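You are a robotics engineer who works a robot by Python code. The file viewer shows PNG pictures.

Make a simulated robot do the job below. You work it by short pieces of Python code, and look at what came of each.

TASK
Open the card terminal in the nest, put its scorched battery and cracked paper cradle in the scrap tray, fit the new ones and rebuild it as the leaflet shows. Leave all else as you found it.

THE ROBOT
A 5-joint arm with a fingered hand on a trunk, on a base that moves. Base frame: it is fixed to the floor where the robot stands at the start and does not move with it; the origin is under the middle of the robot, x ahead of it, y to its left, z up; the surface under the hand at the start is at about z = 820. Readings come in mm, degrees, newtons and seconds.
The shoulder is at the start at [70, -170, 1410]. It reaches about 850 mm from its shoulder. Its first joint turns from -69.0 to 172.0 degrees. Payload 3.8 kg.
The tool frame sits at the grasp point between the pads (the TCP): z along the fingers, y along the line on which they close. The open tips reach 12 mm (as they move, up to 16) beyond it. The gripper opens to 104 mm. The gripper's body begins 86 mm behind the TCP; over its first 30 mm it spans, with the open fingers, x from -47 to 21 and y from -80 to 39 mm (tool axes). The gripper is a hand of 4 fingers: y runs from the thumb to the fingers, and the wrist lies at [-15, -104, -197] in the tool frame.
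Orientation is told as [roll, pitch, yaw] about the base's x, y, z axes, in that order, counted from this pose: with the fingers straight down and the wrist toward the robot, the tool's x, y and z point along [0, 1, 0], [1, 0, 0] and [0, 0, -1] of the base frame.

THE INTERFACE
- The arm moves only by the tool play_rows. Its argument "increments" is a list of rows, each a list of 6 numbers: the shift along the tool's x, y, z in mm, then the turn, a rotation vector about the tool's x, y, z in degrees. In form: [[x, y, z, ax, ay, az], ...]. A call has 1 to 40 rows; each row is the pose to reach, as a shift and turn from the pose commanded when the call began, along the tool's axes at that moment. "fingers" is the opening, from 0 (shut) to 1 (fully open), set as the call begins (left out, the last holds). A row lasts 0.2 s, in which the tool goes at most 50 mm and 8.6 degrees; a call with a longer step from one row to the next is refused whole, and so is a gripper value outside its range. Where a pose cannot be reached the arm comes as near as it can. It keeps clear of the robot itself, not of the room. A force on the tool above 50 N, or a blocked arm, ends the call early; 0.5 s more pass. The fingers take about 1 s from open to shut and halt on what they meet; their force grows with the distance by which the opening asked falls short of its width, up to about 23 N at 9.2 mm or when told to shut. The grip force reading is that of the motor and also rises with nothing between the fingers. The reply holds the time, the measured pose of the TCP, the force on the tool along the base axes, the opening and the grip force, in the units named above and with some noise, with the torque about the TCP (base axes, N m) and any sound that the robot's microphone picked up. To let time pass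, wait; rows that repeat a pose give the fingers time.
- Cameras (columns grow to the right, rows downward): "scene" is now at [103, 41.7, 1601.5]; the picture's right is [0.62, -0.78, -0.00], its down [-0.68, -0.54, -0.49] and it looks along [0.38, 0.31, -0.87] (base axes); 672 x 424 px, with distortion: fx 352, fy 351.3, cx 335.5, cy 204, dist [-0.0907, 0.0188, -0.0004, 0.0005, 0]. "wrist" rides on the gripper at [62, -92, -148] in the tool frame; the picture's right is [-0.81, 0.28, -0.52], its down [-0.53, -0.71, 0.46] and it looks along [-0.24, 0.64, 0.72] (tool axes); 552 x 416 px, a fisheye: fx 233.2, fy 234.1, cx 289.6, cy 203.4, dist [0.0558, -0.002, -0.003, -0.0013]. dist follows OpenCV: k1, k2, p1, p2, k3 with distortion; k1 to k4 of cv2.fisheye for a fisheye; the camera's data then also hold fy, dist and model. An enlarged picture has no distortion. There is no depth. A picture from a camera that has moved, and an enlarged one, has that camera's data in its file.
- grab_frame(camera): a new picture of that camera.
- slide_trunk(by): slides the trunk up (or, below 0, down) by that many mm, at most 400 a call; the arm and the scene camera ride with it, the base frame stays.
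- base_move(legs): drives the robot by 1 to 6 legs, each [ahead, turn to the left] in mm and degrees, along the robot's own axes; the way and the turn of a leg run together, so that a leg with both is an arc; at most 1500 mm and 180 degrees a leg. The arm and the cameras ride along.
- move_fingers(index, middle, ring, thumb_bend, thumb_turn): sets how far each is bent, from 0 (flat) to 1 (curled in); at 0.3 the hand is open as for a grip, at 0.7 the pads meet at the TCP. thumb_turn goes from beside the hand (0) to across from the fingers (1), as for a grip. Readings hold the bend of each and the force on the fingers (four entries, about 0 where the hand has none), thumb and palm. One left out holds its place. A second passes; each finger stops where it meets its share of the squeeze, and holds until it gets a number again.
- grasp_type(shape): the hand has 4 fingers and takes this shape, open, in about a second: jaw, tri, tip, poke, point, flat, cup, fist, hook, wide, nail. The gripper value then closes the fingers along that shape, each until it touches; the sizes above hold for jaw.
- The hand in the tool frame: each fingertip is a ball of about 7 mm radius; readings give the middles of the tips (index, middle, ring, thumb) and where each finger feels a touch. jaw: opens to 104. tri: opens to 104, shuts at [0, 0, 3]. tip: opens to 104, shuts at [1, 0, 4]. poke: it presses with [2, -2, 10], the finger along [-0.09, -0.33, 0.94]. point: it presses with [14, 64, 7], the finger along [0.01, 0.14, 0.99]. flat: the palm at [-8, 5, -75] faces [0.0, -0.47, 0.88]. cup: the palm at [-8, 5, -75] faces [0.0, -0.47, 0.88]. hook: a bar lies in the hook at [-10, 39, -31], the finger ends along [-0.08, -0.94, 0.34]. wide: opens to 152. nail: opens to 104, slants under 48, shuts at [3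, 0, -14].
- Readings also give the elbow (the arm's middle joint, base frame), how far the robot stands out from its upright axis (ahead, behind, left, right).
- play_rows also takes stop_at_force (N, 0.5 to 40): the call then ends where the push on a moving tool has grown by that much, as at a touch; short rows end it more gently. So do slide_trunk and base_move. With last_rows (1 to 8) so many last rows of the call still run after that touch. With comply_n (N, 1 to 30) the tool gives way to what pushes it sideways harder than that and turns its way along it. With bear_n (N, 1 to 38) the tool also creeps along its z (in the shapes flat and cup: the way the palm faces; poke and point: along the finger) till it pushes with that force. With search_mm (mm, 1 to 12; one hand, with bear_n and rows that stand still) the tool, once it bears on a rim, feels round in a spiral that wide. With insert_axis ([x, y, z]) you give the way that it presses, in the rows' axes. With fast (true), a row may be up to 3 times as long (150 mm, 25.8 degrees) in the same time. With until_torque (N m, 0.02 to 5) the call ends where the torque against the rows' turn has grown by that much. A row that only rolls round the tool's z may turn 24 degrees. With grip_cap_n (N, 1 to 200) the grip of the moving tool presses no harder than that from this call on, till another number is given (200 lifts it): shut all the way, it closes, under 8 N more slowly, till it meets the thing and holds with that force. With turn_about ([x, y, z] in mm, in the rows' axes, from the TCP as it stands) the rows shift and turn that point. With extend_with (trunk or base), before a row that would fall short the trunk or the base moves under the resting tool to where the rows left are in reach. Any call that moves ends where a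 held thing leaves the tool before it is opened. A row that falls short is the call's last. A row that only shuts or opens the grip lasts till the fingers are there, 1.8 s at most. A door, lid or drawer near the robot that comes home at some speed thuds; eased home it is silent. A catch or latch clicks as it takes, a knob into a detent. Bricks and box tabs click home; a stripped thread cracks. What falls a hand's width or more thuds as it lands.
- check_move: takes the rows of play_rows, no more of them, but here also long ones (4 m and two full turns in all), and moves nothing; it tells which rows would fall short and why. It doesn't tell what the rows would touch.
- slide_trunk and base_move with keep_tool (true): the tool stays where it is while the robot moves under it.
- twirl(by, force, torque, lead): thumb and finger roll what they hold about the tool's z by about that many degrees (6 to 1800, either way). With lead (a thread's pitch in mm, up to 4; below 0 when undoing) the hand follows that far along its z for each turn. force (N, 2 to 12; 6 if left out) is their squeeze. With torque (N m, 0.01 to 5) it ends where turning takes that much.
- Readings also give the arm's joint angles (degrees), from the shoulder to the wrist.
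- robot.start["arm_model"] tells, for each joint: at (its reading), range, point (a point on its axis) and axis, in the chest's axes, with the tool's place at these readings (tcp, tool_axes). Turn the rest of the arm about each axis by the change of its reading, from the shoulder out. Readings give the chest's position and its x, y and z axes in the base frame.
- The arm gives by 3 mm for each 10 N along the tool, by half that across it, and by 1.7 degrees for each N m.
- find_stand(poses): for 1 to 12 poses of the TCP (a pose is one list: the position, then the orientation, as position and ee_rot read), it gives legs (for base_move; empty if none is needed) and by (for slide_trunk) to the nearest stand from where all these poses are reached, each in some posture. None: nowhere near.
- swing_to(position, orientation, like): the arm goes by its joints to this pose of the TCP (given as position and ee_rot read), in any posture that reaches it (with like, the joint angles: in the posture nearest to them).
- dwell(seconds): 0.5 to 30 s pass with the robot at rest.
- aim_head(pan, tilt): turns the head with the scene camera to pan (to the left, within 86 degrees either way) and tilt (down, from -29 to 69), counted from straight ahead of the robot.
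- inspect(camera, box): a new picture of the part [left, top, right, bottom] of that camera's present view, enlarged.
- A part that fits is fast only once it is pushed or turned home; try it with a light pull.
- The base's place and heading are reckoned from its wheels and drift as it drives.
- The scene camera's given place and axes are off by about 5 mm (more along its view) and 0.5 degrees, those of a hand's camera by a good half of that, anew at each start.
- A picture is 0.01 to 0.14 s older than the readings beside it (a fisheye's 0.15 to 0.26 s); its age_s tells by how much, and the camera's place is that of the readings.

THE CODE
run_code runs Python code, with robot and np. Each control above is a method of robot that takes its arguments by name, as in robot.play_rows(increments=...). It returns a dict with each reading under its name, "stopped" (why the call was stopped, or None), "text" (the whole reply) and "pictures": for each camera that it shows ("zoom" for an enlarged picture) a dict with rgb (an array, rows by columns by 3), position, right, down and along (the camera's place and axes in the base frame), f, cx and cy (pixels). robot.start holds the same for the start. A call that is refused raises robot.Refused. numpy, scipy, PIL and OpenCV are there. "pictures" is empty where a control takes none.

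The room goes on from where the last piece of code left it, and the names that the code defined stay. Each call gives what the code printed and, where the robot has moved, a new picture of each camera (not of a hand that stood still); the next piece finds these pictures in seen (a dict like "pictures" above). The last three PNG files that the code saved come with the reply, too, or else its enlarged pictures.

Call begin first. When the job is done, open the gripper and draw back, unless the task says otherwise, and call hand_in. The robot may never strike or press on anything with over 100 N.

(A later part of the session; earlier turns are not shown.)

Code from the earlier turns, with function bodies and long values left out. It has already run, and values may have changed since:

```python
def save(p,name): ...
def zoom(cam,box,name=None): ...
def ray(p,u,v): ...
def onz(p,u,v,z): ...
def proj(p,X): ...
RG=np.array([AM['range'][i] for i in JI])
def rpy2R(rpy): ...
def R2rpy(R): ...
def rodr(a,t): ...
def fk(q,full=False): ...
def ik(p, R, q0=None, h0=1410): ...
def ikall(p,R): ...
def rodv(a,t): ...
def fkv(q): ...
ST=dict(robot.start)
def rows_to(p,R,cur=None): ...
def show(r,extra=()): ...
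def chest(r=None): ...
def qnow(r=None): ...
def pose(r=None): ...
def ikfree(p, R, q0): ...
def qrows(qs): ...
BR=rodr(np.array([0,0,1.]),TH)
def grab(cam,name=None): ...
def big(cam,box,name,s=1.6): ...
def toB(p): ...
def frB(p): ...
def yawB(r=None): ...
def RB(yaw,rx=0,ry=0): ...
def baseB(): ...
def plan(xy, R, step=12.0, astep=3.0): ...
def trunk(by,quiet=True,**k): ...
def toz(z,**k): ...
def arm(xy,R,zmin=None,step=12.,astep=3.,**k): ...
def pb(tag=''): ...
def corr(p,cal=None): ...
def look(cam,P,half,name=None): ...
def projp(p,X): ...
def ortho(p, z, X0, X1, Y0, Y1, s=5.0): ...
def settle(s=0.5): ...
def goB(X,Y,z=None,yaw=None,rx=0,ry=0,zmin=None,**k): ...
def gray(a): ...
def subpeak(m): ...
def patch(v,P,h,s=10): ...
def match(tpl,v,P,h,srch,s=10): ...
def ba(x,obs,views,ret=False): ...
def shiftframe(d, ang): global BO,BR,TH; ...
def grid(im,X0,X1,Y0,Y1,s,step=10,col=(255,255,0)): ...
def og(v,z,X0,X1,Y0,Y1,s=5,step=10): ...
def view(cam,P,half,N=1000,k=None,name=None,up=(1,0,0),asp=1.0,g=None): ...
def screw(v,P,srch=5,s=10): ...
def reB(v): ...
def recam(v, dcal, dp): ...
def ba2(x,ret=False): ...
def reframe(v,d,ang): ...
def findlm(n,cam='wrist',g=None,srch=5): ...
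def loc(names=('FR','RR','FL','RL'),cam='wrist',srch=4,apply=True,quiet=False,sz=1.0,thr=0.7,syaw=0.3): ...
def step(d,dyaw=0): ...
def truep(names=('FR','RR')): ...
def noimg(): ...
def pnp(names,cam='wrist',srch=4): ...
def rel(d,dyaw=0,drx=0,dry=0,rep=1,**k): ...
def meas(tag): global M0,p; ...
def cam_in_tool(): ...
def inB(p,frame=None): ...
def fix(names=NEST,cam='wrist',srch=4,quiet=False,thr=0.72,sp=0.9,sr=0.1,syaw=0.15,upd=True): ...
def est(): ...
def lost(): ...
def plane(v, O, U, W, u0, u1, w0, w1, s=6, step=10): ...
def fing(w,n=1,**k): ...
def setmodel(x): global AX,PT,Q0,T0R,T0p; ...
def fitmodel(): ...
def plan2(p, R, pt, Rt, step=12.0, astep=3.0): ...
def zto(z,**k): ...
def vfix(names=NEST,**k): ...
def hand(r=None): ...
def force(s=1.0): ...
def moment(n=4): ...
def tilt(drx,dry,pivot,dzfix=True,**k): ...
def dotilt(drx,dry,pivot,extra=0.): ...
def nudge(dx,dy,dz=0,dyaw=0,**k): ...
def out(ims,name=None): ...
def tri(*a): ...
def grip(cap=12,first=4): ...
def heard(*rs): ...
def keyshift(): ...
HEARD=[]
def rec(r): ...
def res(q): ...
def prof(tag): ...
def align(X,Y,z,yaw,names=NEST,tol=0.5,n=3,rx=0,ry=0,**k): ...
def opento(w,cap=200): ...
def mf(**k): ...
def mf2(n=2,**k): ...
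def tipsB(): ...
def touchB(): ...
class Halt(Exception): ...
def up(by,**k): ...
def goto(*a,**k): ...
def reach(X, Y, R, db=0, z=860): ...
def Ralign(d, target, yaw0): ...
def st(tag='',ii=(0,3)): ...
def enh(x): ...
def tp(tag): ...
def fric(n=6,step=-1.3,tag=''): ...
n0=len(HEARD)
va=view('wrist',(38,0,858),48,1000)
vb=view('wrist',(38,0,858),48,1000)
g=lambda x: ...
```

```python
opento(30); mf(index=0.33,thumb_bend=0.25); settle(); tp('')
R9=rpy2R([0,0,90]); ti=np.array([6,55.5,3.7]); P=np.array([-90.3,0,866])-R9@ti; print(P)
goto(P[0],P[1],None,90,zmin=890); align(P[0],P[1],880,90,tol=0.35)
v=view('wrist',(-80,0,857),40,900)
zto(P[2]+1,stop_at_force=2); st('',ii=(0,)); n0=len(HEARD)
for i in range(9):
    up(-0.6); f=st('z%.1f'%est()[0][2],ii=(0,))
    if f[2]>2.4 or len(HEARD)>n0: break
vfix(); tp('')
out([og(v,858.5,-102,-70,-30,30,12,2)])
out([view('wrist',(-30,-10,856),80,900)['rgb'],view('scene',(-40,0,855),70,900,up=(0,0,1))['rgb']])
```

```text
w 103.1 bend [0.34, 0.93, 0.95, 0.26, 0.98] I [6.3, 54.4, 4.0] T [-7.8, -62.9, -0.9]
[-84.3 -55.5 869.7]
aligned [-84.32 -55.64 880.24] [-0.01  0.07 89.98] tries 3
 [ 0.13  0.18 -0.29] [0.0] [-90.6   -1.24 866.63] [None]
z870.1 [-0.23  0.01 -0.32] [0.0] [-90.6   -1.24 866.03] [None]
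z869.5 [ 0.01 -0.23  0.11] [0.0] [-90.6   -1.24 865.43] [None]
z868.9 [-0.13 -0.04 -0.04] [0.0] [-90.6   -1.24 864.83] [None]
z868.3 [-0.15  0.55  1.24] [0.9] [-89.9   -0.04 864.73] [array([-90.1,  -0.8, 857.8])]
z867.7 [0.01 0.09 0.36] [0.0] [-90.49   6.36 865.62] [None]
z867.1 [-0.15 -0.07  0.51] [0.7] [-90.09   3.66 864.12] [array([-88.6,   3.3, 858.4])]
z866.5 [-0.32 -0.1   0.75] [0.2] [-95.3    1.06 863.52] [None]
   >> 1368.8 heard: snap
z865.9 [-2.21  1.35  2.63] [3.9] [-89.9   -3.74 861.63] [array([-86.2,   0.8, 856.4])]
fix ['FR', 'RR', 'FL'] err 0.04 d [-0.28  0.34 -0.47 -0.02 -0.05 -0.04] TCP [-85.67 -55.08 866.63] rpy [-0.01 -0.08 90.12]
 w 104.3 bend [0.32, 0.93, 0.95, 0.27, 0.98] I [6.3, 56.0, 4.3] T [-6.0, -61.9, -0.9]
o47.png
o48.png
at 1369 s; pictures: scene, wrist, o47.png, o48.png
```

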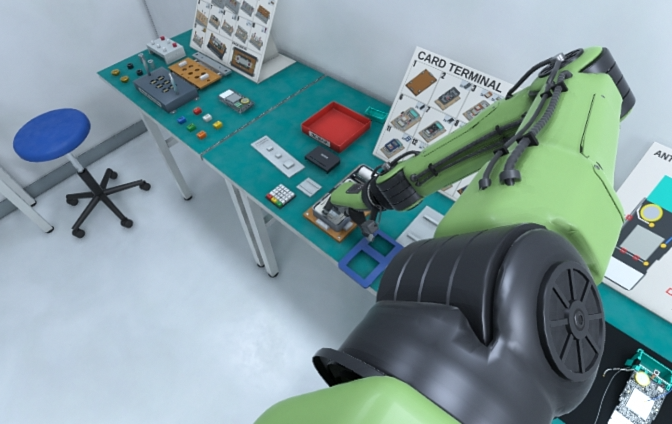

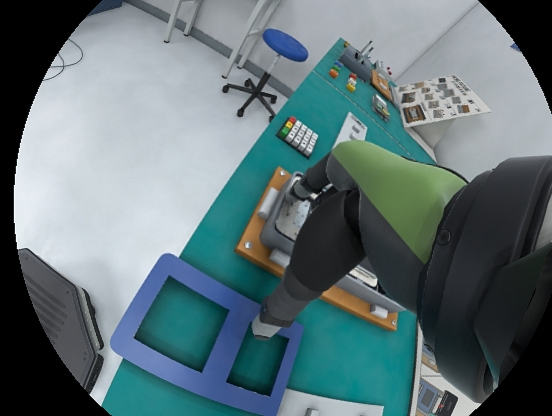

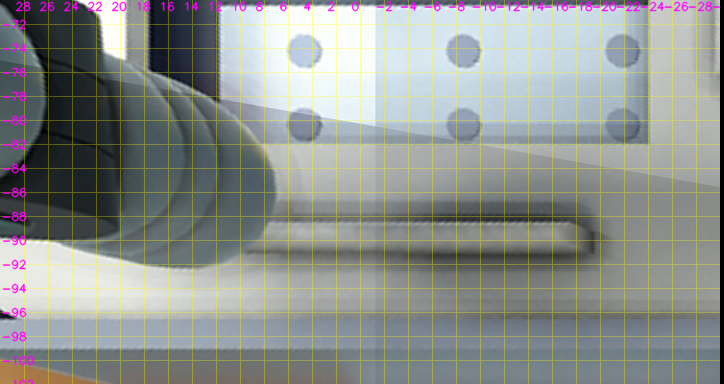

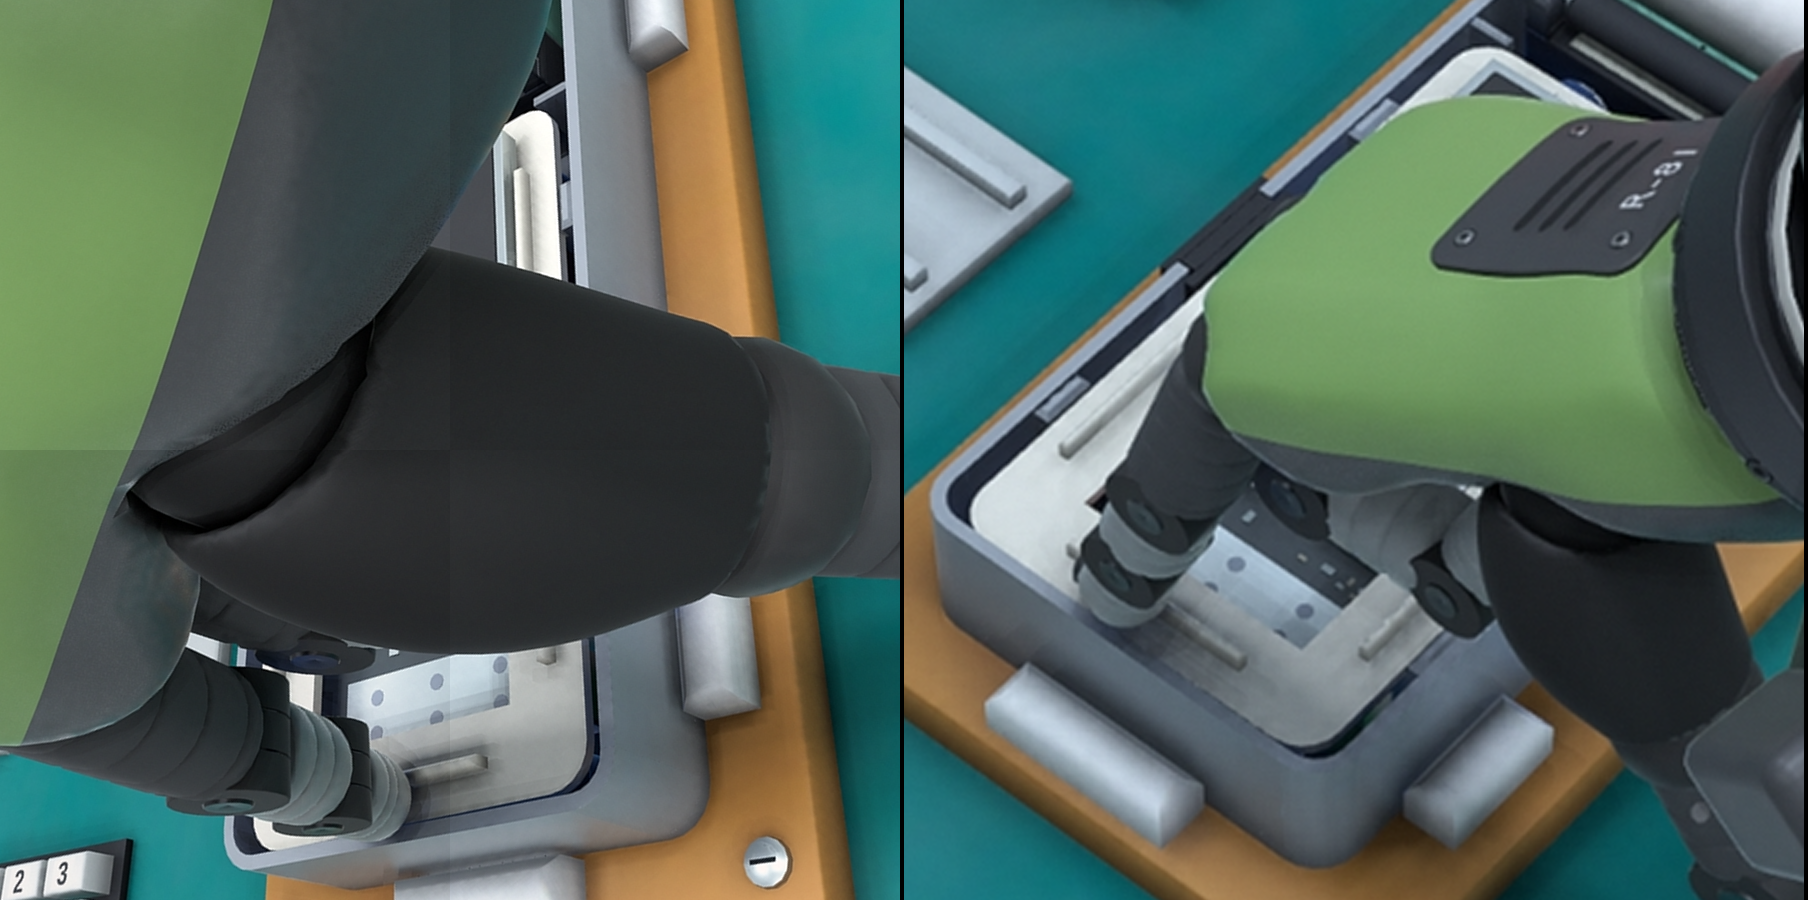

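```python
zto(885); mf(index=0.33,thumb_bend=0.25); settle(); tp('')
R9=rpy2R([8,0,90]); ti=np.array([6,57,3.3]); P=np.array([-71.5,0,854.5])-R9@ti; print(P)
goto(P[0],P[1],None,90,rx=8,zmin=880); align(P[0],P[1],878,90,rx=8)
zto(858,stop_at_force=3)
for i in range(9):
    up(-0.7); f=st('z%.1f'%est()[0][2],ii=(0,))
    if f[2]>3.0: break
vfix(); n0=len(HEARD)
for i in range(18):
    z0=est()[0][2]; nudge(-1.0,0); up(min(0,z0-est()[0][2])*0.6); f=st('x%.1f z%.1f'%tuple(est()[0][[0,2]]),ii=(0,))
    if f[0]>6.4 or len(HEARD)>n0: break
vfix()
for i in range(5):
    if len(HEARD)>n0: break
    up(0.8); f=st('up%d'%i,ii=(0,))
vfix(); tp('')
out([view('wrist',(-70,0,854),45,800)['rgb'],view('scene',(-70,0,855),55,800,up=(0,0,1))['rgb']])
```

```text
w 103.3 bend [0.33, 0.93, 0.95, 0.24, 0.99] I [6.2, 55.8, 4.2] T [-6.0, -61.9, -0.9]
[-65.1  -57.   856.93]
aligned [-65.24 -57.53 878.05] [ 7.75  0.04 90.  ] tries 3
z857.3 [-0.01 -0.08  0.19] [0.1] [-71.96  -1.74 853.93] [None]
z856.6 [0.23 0.31 0.66] [1.9] [-71.92  -6.44 852.02] [array([-71. ,  -6.8, 846.5])]
z855.9 [0.24 0.16 0.12] [0.2] [-71.47  -2.14 853.88] [None]
z855.2 [-0.58 -0.47  2.78] [2.0] [-71.8   -1.44 851.51] [array([-71.2,  -1.4, 846.5])]
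z854.5 [-0.37  1.    3.3 ] [2.3] [-72.76  -1.74 851.14] [array([-72.7,  -2.4, 846.5])]
fix ['FR', 'FL'] err 0.01 d [ 0.37 -0.01  0.5   0.03 -0.01 -0.  ] TCP [-64.45 -57.01 854.71] rpy [ 7.77 -0.07 89.94]
x-65.4 z854.8 [0.15 0.63 0.76] [1.5] [-72.36  -0.5  851.06] [array([-71.7,  -1.4, 845.8])]
x-66.4 z854.8 [ 0.03 -0.33  4.23] [3.9] [-71.97  -2.9  851.74] [array([-71.3,  -2.4, 845.9])]
x-67.4 z854.9 [ 0.46 -0.05  3.24] [3.9] [-72.97  -2.9  851.81] [array([-71.8,  -2.4, 846.2])]
x-68.4 z855.0 [ 0.75 -0.15  3.07] [3.3] [-73.97  -2.9  851.88] [array([-73.1,  -2.3, 846.8])]
x-69.4 z855.1 [ 0.32 -0.48  2.95] [3.3] [-74.97  -2.9  851.96] [array([-74.3,  -2.7, 846.9])]
x-70.4 z855.1 [0.62 0.29 2.75] [3.5] [-76.18  -1.5  851.96] [array([-76.3,  -2.2, 848. ])]
x-71.4 z855.2 [ 2.14 -0.55  1.56] [4.1] [-75.22  -1.41 852.38] [array([-78.9,  -0.9, 850.5])]
x-72.4 z855.3 [ 2.18 -0.94  1.72] [4.2] [-76.22  -1.41 852.46] [array([-80.3,  -0.8, 850.2])]
x-73.4 z855.4 [ 2.63 -0.52  1.49] [4.2] [-77.22  -1.41 852.55] [array([-80.5,  -1. , 851.2])]
x-74.4 z855.5 [ 3.78 -0.37  2.29] [5.4] [-79.39  -0.1  852.89] [array([-81.7,  -1.1, 851.9])]
x-75.4 z855.6 [ 4.81 -1.04  2.78] [7.4] [-78.43  -1.31 853.32] [array([-82.2,  -1.5, 851.5])]
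x-76.4 z855.6 [ 4.45 -0.42  1.62] [6.3] [-79.43  -1.31 853.41] [array([-83.6,  -1. , 852.1])]
x-77.4 z855.7 [ 4.57 -0.25  0.8 ] [6.1] [-80.43  -1.31 853.5 ] [array([-84.3,  -0.8, 852.8])]
x-78.4 z855.8 [ 6.08 -0.78  2.29] [8.3] [-80.79  -1.41 853.1 ] [array([-83.5,  -0.8, 852.3])]
x-79.4 z855.9 [ 6.58 -0.52  1.89] [8.5] [-81.79  -1.41 853.19] [array([-84.9,  -1.3, 852.7])]
fix ['FR', 'FL'] err 0.03 d [ 0.87  1.11 -0.61 -0.03 -0.03  0.03] TCP [-74.61 -55.45 855.4 ] rpy [ 7.94 -0.14 89.14]
up0 [ 6.31 -0.44  2.1 ] [8.4] [-76.18   0.19 853.54] [array([-78.7,   0.5, 853.6])]
up1 [ 6.43 -0.13 -0.16] [7.2] [-76.18   0.19 854.34] [array([-79.2,   0.2, 854.9])]
up2 [ 6.36  0.48 -0.95] [6.5] [-76.18   0.19 855.14] [array([-79.9,   0.4, 855.8])]
   >> 1417.7 heard: pop
t 1417.7 pos [462.3, 123.9, 858.0] rot [8.0, 0.1, 97.8] F [5.3, 0.3, -1.1] w 104.0 h 1311.8 q [-52.8, 86.2, 104.1, -10.1, 94.0] stop None
   !! heard: pop
up3 [ 5.36  0.12 -0.69] [5.5] [-76.18   0.19 855.94] [array([-81.4,   0.2, 857.2])]
fix ['FR', 'FL'] err 0.02 d [-0.03  0.78 -0.31 -0.01  0.    0.05] TCP [-74.74 -56.09 858.14] rpy [ 8.03  0.14 89.25]
 w 104.1 bend [0.32, 0.93, 0.95, 0.24, 0.99] I [2.0, 55.6, 3.1] T [-5.9, -62.2, 0.2]
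o49.png
at 1419 s; pictures: scene, wrist, o49.png
```

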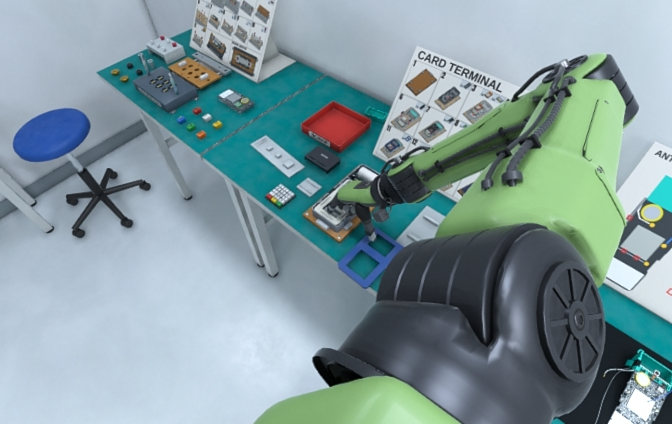

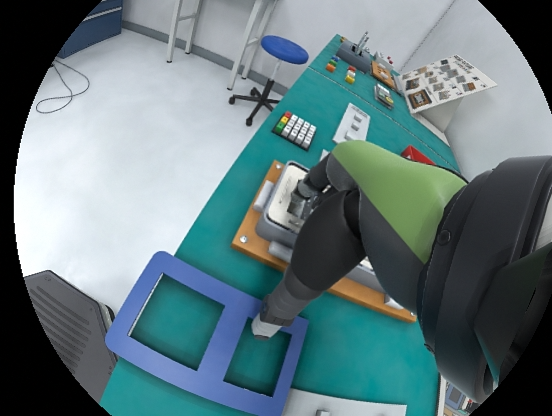

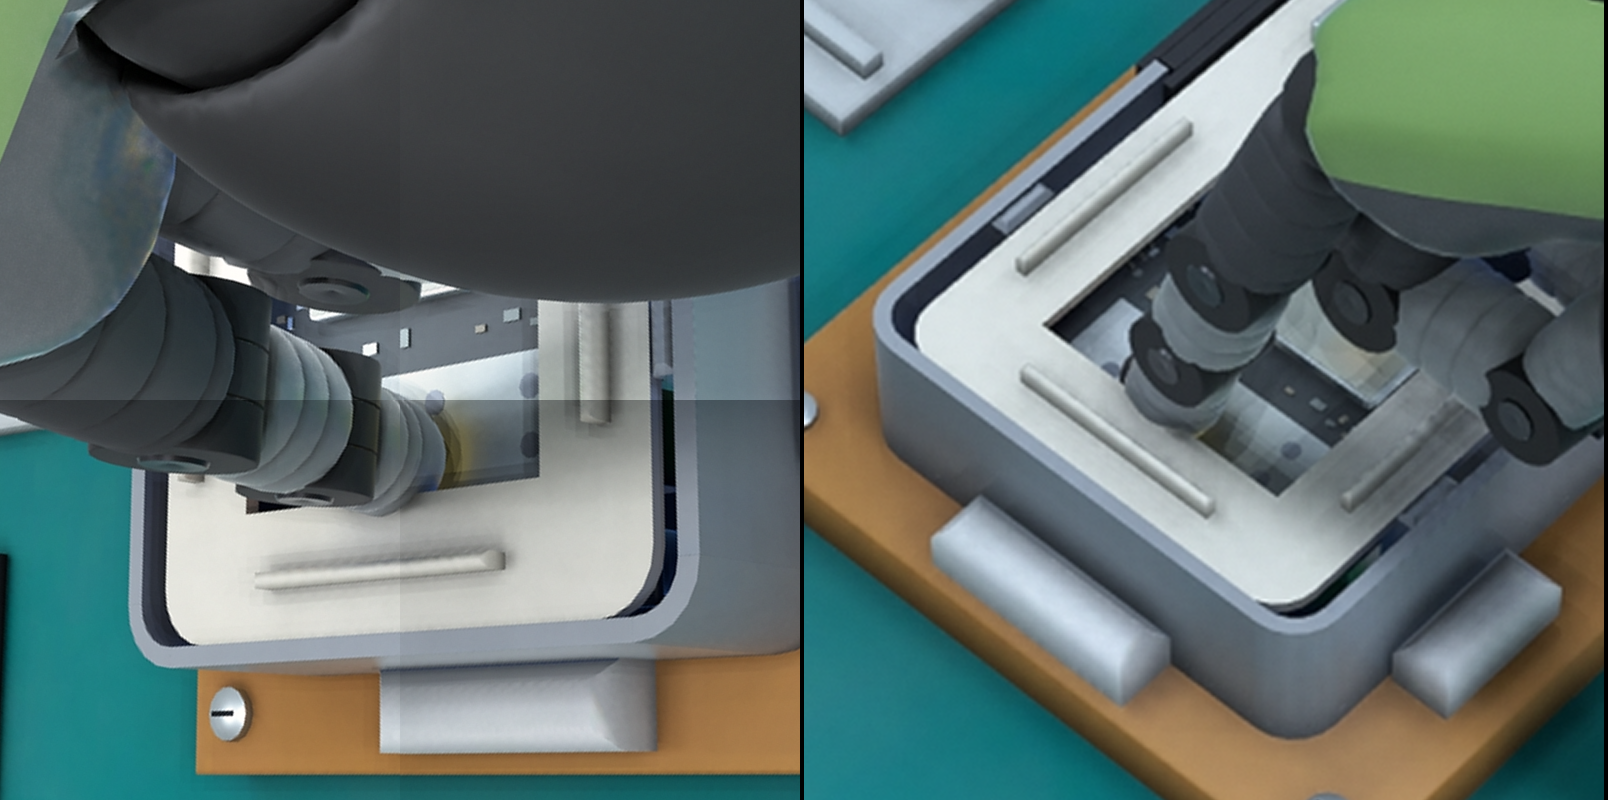

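```python
n0=len(HEARD)
for i in range(3):
    nudge(1.6,0,0.3); f=st('ease',ii=(0,))
    if f[0]<2.9: break
for i in range(7):
    up(0.9); f=st('up%d'%i,ii=(0,))
    if f[0]<0.9 or len(HEARD)>n0: break
vfix(); tp('')
out([view('wrist',(-70,0,854),45,800)['rgb'],view('scene',(-70,0,855),55,800,up=(0,0,1))['rgb']])
```

```text
ease [ 4.52  0.23 -0.78] [4.8] [-74.83  -0.47 855.51] [array([-81.1,  -1. , 855. ])]
ease [ 4.24  0.18 -0.82] [4.0] [-74.31   0.15 856.67] [array([-78.6,   0.9, 855.7])]
ease [ 2.9   0.25 -0.19] [2.7] [-72.71   0.15 856.97] [array([-78.1,  -0.2, 856.4])]
up0 [ 2.8  -0.03 -0.42] [2.3] [-72.53   0.64 856.23] [array([-77.7,  -1. , 855.4])]
up1 [ 2.58 -0.07 -0.45] [2.5] [-72.53   0.64 857.13] [array([-78.1,   0.3, 856.5])]
up2 [2.89 0.01 0.28] [2.4] [-74.26  -0.03 858.78] [array([-78.5,   1.8, 854.6])]
up3 [ 0.59 -0.16  0.23] [0.7] [-73.14  -0.45 859.02] [array([-75.9,  -0.2, 854.7])]
fix ['FR', 'RR', 'FL'] err 0.06 d [-0.39  1.88  0.49 -0.03 -0.06  0.03] TCP [-73.19 -56.   863.22] rpy [ 8.08 -0.12 89.89]
 w 103.7 bend [0.33, 0.93, 0.95, 0.24, 0.99] I [3.4, 55.6, 4.0] T [-5.9, -62.2, 0.2]
o50.png
at 1429 s; pictures: scene, wrist, o50.png
```

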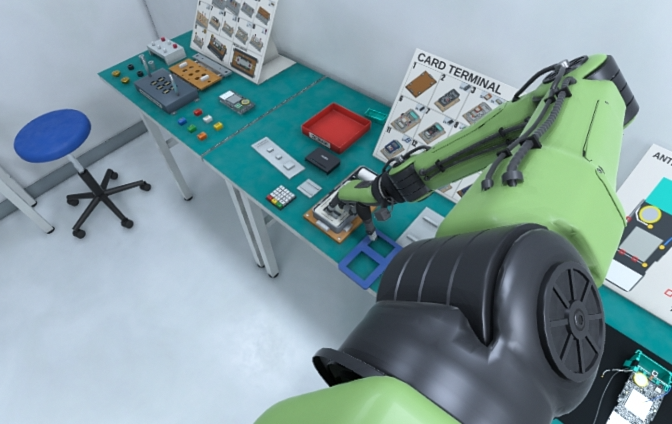

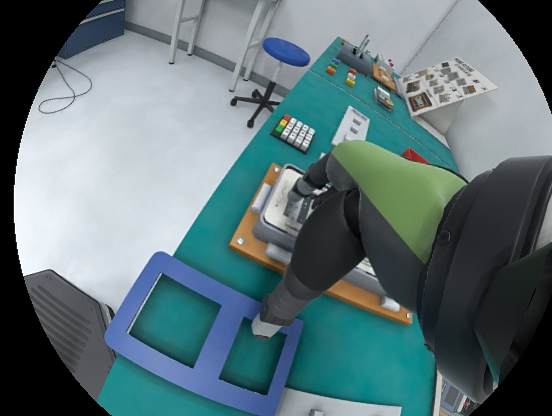

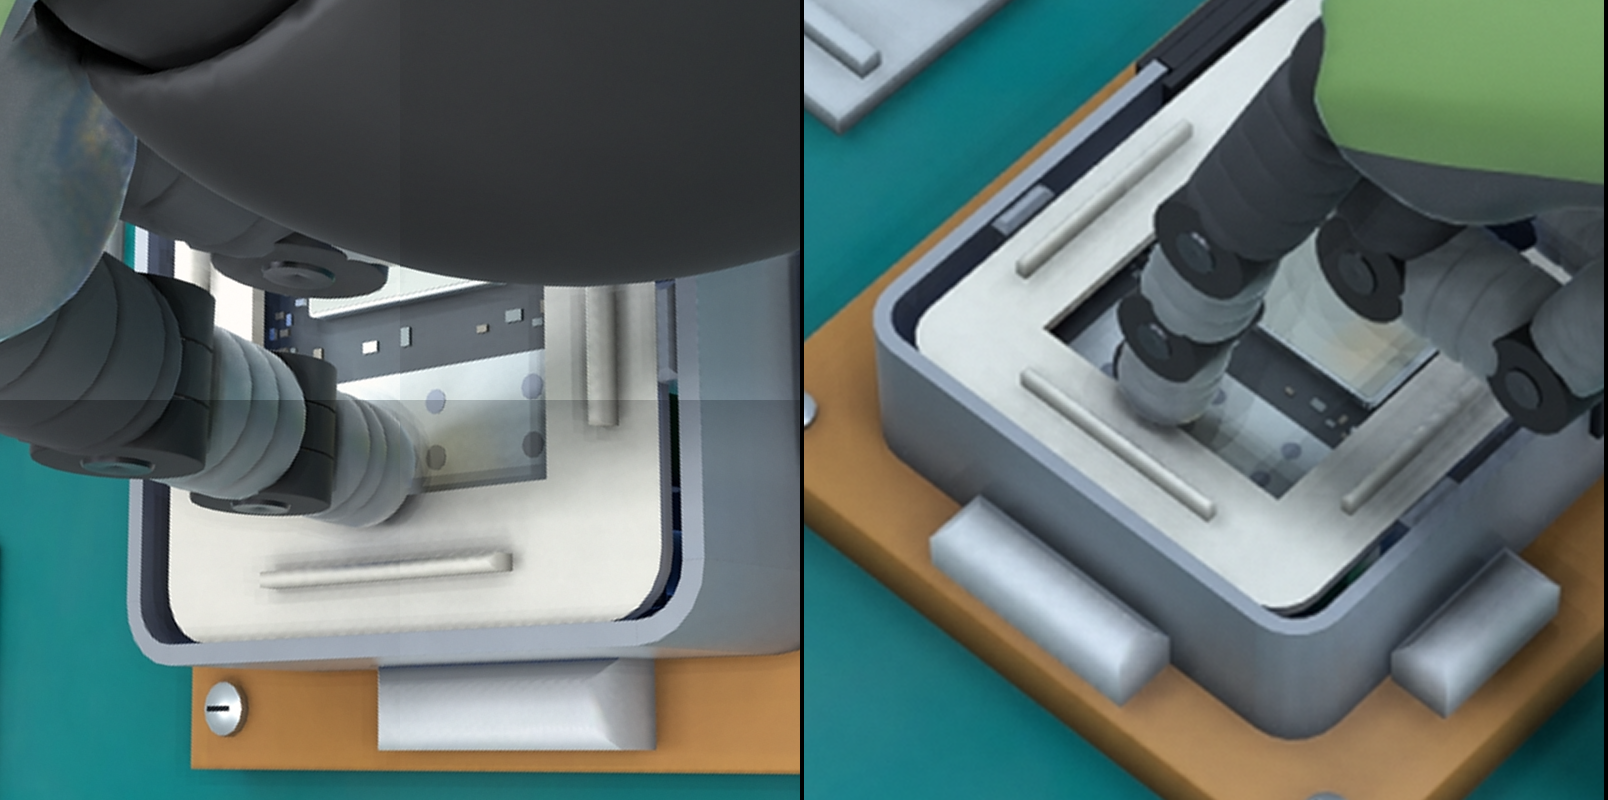

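```python
nudge(5,0); zto(885); RX=20
print(reach(-65,-57,rpy2R([RX,0,90])))
mf(index=0.3,thumb_bend=0.25); settle(); tp('')
R9=rpy2R([RX,0,90]); ti=np.array([6,58.5,2.8]); P=np.array([-70.5,0,854.5])-R9@ti; print(P)
goto(P[0],P[1],None,90,rx=RX,zmin=880); align(P[0],P[1],876,90,rx=RX)
print(tipsB())
zto(P[2]+0.5,stop_at_force=3)
for i in range(6):
    up(-1.0); f=st('z%.1f'%est()[0][2],ii=(0,))
    if f[2]>3.0: break
vfix(); tp('')
out([view('wrist',(-70,0,854),45,800)['rgb'],view('scene',(-70,0,855),55,800,up=(0,0,1))['rgb']])
```

```text
(array([-52.,  85.,  94.,  10., 100.]), 1306, True)
 w 103.4 bend [0.33, 0.93, 0.95, 0.25, 0.99] I [4.8, 54.4, 3.2] T [-5.9, -62.2, 0.2]
[-63.9  -58.5  855.08]
aligned [-64.09 -58.22 875.68] [19.84  0.26 89.99] tries 3
[[ -69.69   -3.83  874.05]
 [ -39.39  -61.74  916.75]
 [ -21.44  -64.63  918.79]
 [ -58.62 -120.43  873.77]]
z854.6 [-0.03  0.45 -0.27] [0.0] [-69.69  -3.83 852.95] [None]
z853.6 [-0.12  0.28  1.78] [0.1] [-68.21   5.28 853.93] [None]
z852.6 [0.1  0.67 2.69] [1.7] [-68.81   0.57 851.89] [array([-70.1,   1.1, 846.1])]
z851.6 [-1.46  1.13  4.78] [3.5] [-67.54  -0.93 850.01] [array([-67.6,  -0.2, 844.1])]
fix ['FR'] err 0.00 d [ 0.08 -0.38 -0.22 -0.02 -0.    0.  ] TCP [-63.67 -59.1  852.96] rpy [19.68  0.23 89.92]
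 w 108.7 bend [0.29, 0.93, 0.95, 0.25, 0.99] I [10.3, 60.6, 2.2] T [-5.9, -62.2, 0.2]
o51.png
at 1447 s; pictures: scene, wrist, o51.png
```

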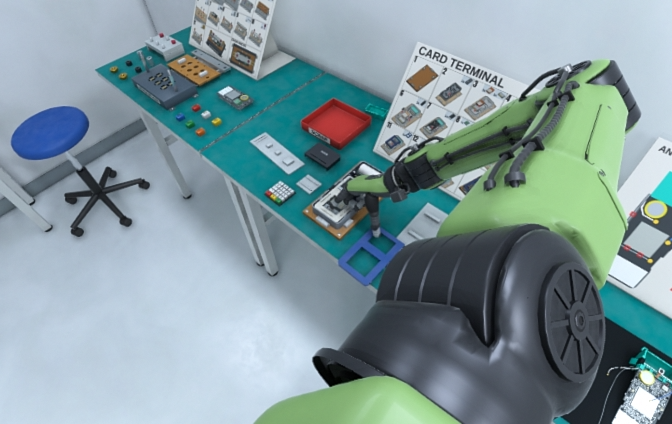

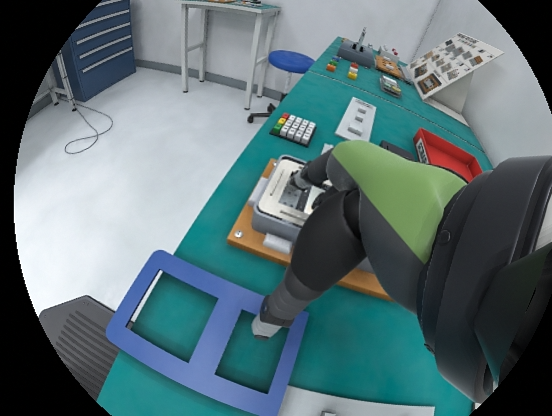

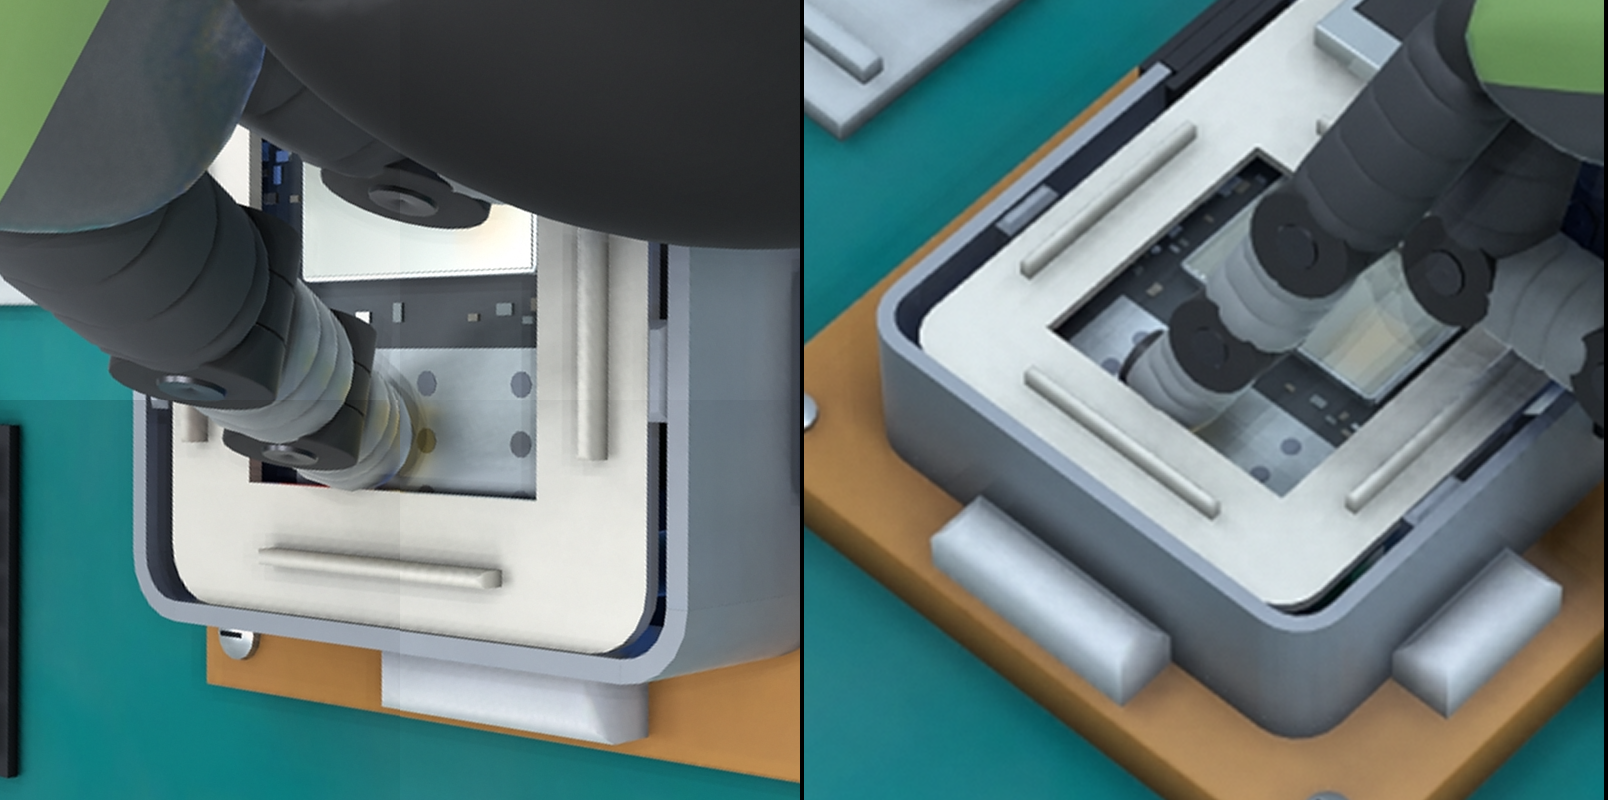

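```python
n0=len(HEARD)
for i in range(9):
    z0=est()[0][2]; nudge(-2.0 if i<2 else -1.0,0); up(min(0,z0-est()[0][2])*0.7); f=st('x%.1f z%.1f'%tuple(est()[0][[0,2]]),ii=(0,))
    if f[0]>3.0 or len(HEARD)>n0: break
for i in range(9):
    up(1.0); f=st('up%d'%i,ii=(0,))
    if len(HEARD)>n0 or (f[0]<0.6 and i>2): break
vfix(); tp('')
out([view('wrist',(-70,0,854),45,800)['rgb'],view('scene',(-70,0,855),55,800,up=(0,0,1))['rgb']])
```

```text
x-65.7 z852.9 [0.8  0.63 1.  ] [3.5] [-71.47  -0.09 851.1 ] [array([-71.5,   0.2, 847.3])]
x-67.7 z853.0 [0.98 0.84 5.65] [4.0] [-69.69  -1.1  850.39] [array([-70.3,  -0.4, 845.7])]
x-68.7 z853.0 [-0.63  1.23  6.29] [6.6] [-74.18  -3.4  849.86] [array([-74. ,  -2.8, 846.6])]
x-69.7 z853.0 [2.09 1.34 3.94] [7.5] [-79.44  -1.68 853.4 ] [array([-81.2,  -1.6, 850.1])]
x-70.7 z853.0 [4.45 1.28 3.22] [7.4] [-79.12  -1.18 852.64] [array([-80.5,  -1.3, 849.9])]
up0 [ 3.96 -0.65  0.41] [3.3] [-76.49   1.81 853.85] [array([-79.6,   1.5, 851.3])]
up1 [ 2.83 -0.32 -0.61] [1.1] [-74.43   1.21 853.8 ] [array([-75.9,   0.9, 849.7])]
up2 [ 1.37  0.08 -0.22] [0.0] [-72.48   4.01 855.47] [None]
up3 [2.37 0.87 0.52] [1.6] [-75.61  -3.69 855.49] [array([-81.5,  -3.3, 854.5])]
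up4 [1.95 1.11 0.45] [1.5] [-75.42  -6.2  855.27] [array([-81.3,  -6.6, 855. ])]
up5 [1.61 0.37 0.42] [2.7] [-75.6   -1.69 857.8 ] [array([-80.3,  -2.3, 856.7])]
up6 [1.43 0.31 0.11] [2.9] [-76.58  -2.49 859.05] [array([-82.4,   1. , 855. ])]
up7 [ 0.49 -0.29  0.48] [0.2] [-78.41   5.42 862.27] [None]
   >> 1466.7 heard: snap
fix ['FR'] err 0.01 d [ 0.43 -0.44 -0.29 -0.02 -0.02 -0.01] TCP [-70.88 -57.74 861.28] rpy [19.85  0.12 89.84]
 w 104.7 bend [0.33, 0.93, 0.95, 0.27, 1.0] I [5.0, 56.7, 2.6] T [-6.6, -62.4, -1.0]
o52.png
at 1467 s; pictures: scene, wrist, o52.png
```

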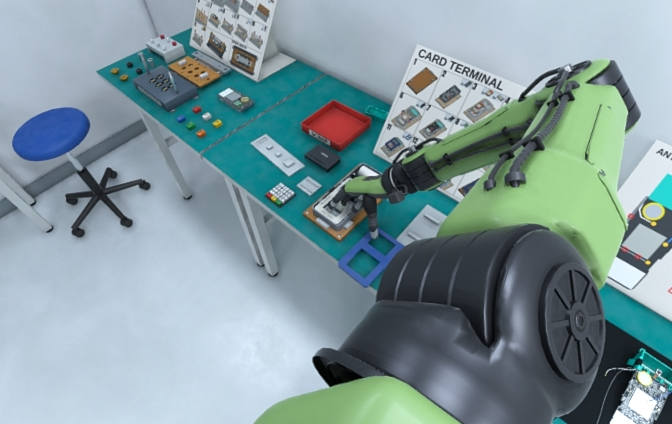

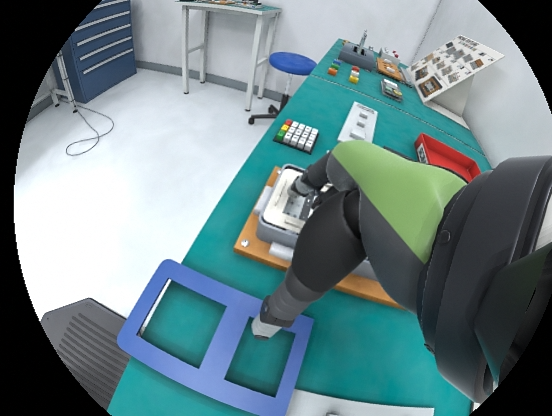

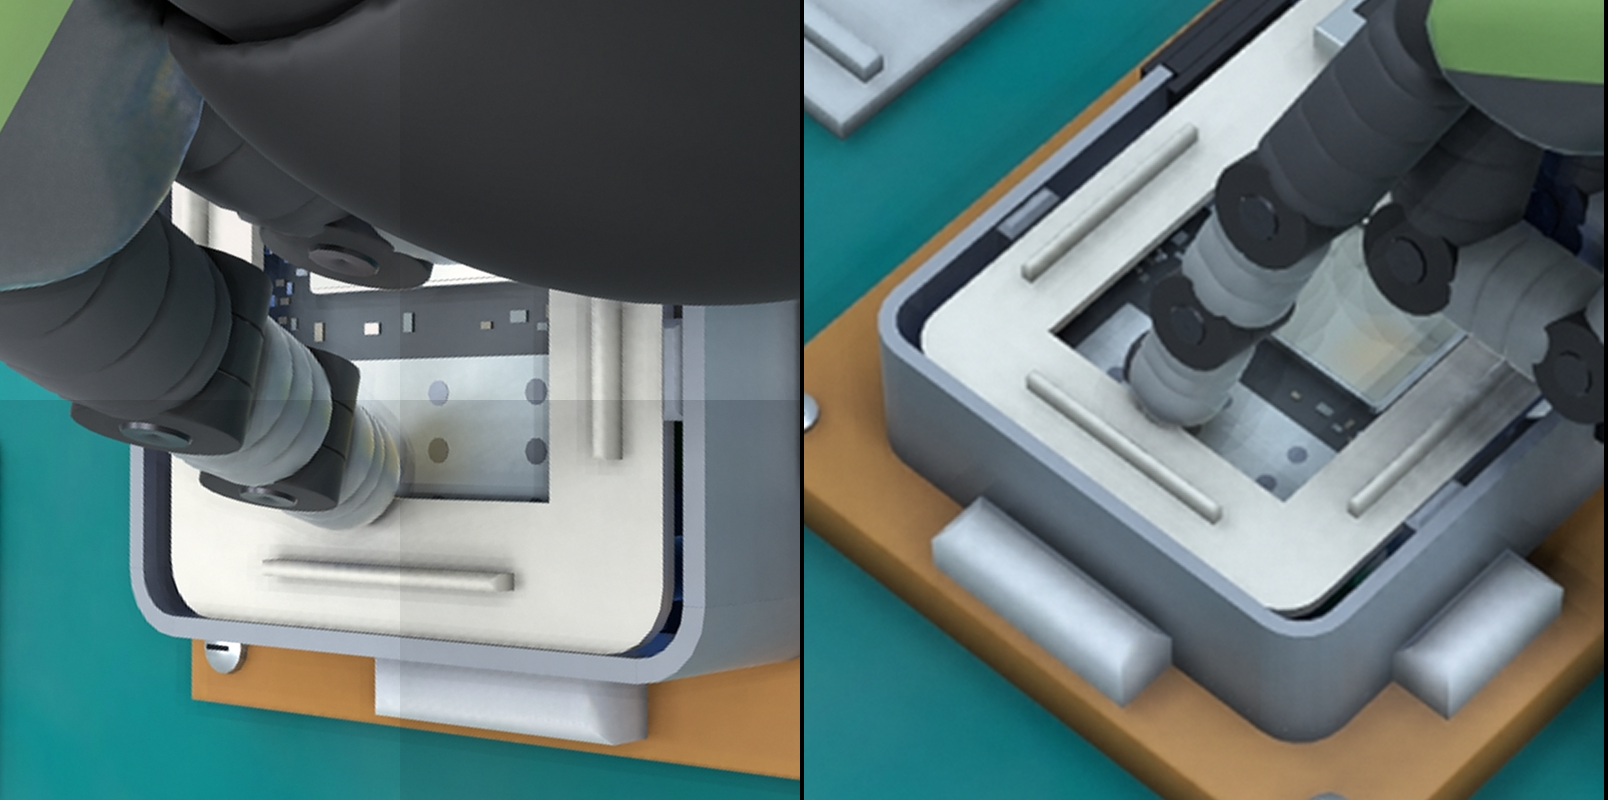

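```python
nudge(5,0); zto(895)
for i in range(3): settle(); tp('free')
goto(-40,-30,None,90,zmin=890); mf(index=0.2,thumb_bend=0.05); settle(); tp('')
ti=np.array([6.2,73.3,-4.])
for yw in (140,150,160,170,180):
    for ry in (0,-10):
        R=rpy2R([0,ry,yw]); P=np.array([-72,0,855])-R@ti; print(yw,ry,P.round(),reach(P[0],P[1],R,z=P[2]))
p,R=est(); T=p+R@np.array(ST['fingertips'][0])
out([view('wrist',T+[0,-10,12],35,800,up=(0,0,1))['rgb'],view('scene',T+[0,-10,12],40,800,up=(0,0,1))['rgb']])
```

```text
free w 105.3 bend [0.31, 0.93, 0.95, 0.27, 1.0] I [5.5, 56.6, 2.8] T [-6.6, -62.4, -1.0]
free w 105.3 bend [0.31, 0.93, 0.95, 0.27, 1.0] I [5.5, 56.6, 2.8] T [-6.6, -62.4, -1.0]
free w 105.3 bend [0.31, 0.93, 0.95, 0.27, 1.0] I [5.5, 56.6, 2.8] T [-6.6, -62.4, -1.0]
 w 133.5 bend [0.2, 0.93, 0.95, 0.06, 1.0] I [7.2, 71.8, -3.9] T [-7.7, -76.4, -7.3]
140 0 [-12. -42. 851.] (array([-57., 101.,  79.,  37.,  61.]), 1261, True)
140 -10 [-13. -41. 838.] (array([-51.,  94.,  76.,  46.,  58.]), 1229, True)
150 0 [ -5. -31. 851.] (array([-58., 106.,  74.,  47.,  57.]), 1236, True)
150 -10 [ -7. -30. 838.] (array([-52., 100.,  71.,  58.,  56.]), 1191, True)
160 0 [ -1. -19. 851.] (array([-59., 110.,  69.,  57.,  53.]), 1208, True)
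160 -10 [ -3. -19. 838.] (array([-52., 106.,  65.,  70.,  54.]), 1148, True)
170 0 [  1.  -7. 851.] (array([-60., 115.,  63.,  67.,  48.]), 1178, True)
170 -10 [ -1.  -6. 838.] (array([-52., 112.,  58.,  82.,  51.]), 1096, True)
180 0 [  1.   6. 851.] (array([-62., 120.,  58.,  76.,  42.]), 1150, True)
180 -10 [ -1.   6. 838.] (array([-51., 119.,  50.,  96.,  49.]), 1029, True)
o53.png
at 1475 s; pictures: scene, wrist, o53.png
```

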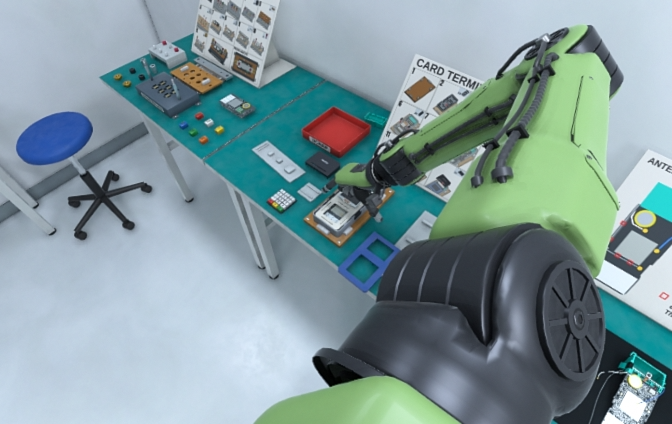

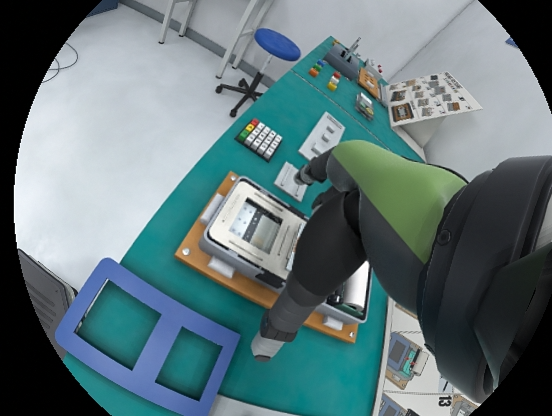

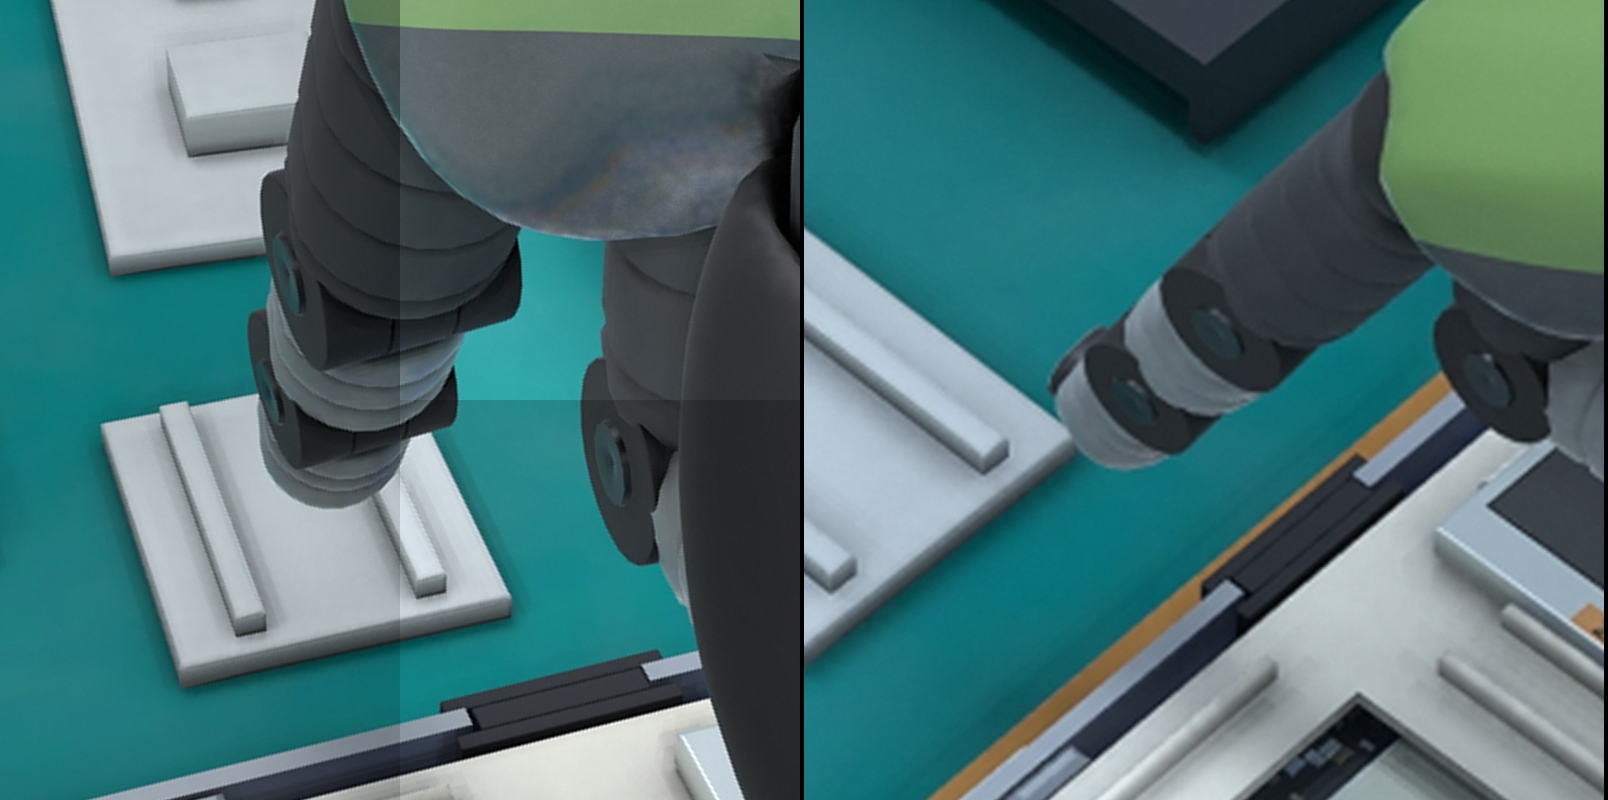

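```python
print(robot.start['arm_model']); print(RG)
print(toB(ST['elbow']),baseB())
noimg()
```

```text
{'at': [-53.0, 111.37, 0.0, 105.25, 0.0, -15.24, 111.36], 'range': [[-66.0, 170.0], [-23.0, 147.0], [0.0, 0.0], [2.0, 144.0], [0.0, 0.0], [-115.0, 115.0], [-172.0, 172.0]], 'point': [[69.9, -100.0, 0.1], [69.9, -169.2, 0.1], [99.6, -264.0, 22.5], [186.6, -485.4, 51.0], [245.3, -489.8, -24.1], [342.5, -442.6, -183.7], [375.6, -442.6, -227.7]], 'axis': [[0.0, -1.0, 0.0003], [-0.6019, 0.0002, 0.7986], [0.0, 0.0, 0.0], [0.7437, 0.3645, 0.5604], [0.0, 0.0, 0.0], [0.7437, 0.3645, 0.5604], [0.6018, -0.0001, -0.7986]], 'slides': [False, False, False, False, False, False, False], 'tcp': [446.9, -427.7, -381.0], 'tool_axes': [[-0.0001, 1.0, -0.0002], [1.0, 0.0001, 0.0], [0.0, -0.0002, -1.0]]}
[[ -66.  170.]
 [ -23.  147.]
 [   2.  144.]
 [-115.  115.]
 [-172.  172.]]
[  13.12 -299.11 1321.69] [-492.88 -429.01   92.78]
at 1475 s; pictures: a.png
```

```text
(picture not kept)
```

```python
def links(X,Y,R,z=860,db=0):
    c,C=chest(); pc=C.T@(frB([X,Y,z])-c)-[db,0,0]; q,e=ikfree(pc,C.T@BR@R,qnow()); p,RR,pts=fk(q,True)
    W=np.array([X,Y,z])+((pts-p)@C.T)@BR
    return np.round(q),np.round(W[1:]).astype(int).tolist()
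for yw in (90,150,165,180):
    R=rpy2R([0,0,yw]); P=np.array([-72,0,855])-R@ti; print(yw,links(P[0],P[1],R,P[2]))
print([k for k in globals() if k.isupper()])
out([view('scene',(150,-100,950),330,900,up=(0,0,1))['rgb']])
```

```text
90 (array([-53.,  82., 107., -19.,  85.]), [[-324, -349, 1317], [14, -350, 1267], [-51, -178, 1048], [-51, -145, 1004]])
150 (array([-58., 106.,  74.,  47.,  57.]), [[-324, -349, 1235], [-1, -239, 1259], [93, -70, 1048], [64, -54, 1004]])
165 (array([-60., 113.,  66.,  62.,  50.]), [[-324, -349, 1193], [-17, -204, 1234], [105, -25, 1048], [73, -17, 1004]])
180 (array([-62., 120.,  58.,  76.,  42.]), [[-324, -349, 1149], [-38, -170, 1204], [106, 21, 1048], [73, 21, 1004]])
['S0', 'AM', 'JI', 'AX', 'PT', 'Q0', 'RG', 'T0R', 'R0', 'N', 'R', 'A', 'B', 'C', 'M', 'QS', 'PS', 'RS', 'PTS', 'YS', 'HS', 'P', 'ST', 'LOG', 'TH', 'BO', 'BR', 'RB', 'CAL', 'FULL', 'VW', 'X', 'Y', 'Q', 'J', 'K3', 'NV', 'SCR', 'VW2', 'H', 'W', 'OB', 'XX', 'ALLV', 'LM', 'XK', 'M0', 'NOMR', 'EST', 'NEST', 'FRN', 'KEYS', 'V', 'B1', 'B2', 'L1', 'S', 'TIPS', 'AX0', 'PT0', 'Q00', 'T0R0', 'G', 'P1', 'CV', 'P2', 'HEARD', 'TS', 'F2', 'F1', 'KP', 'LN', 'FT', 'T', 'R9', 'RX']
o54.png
at 1475 s; pictures: o54.png
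```

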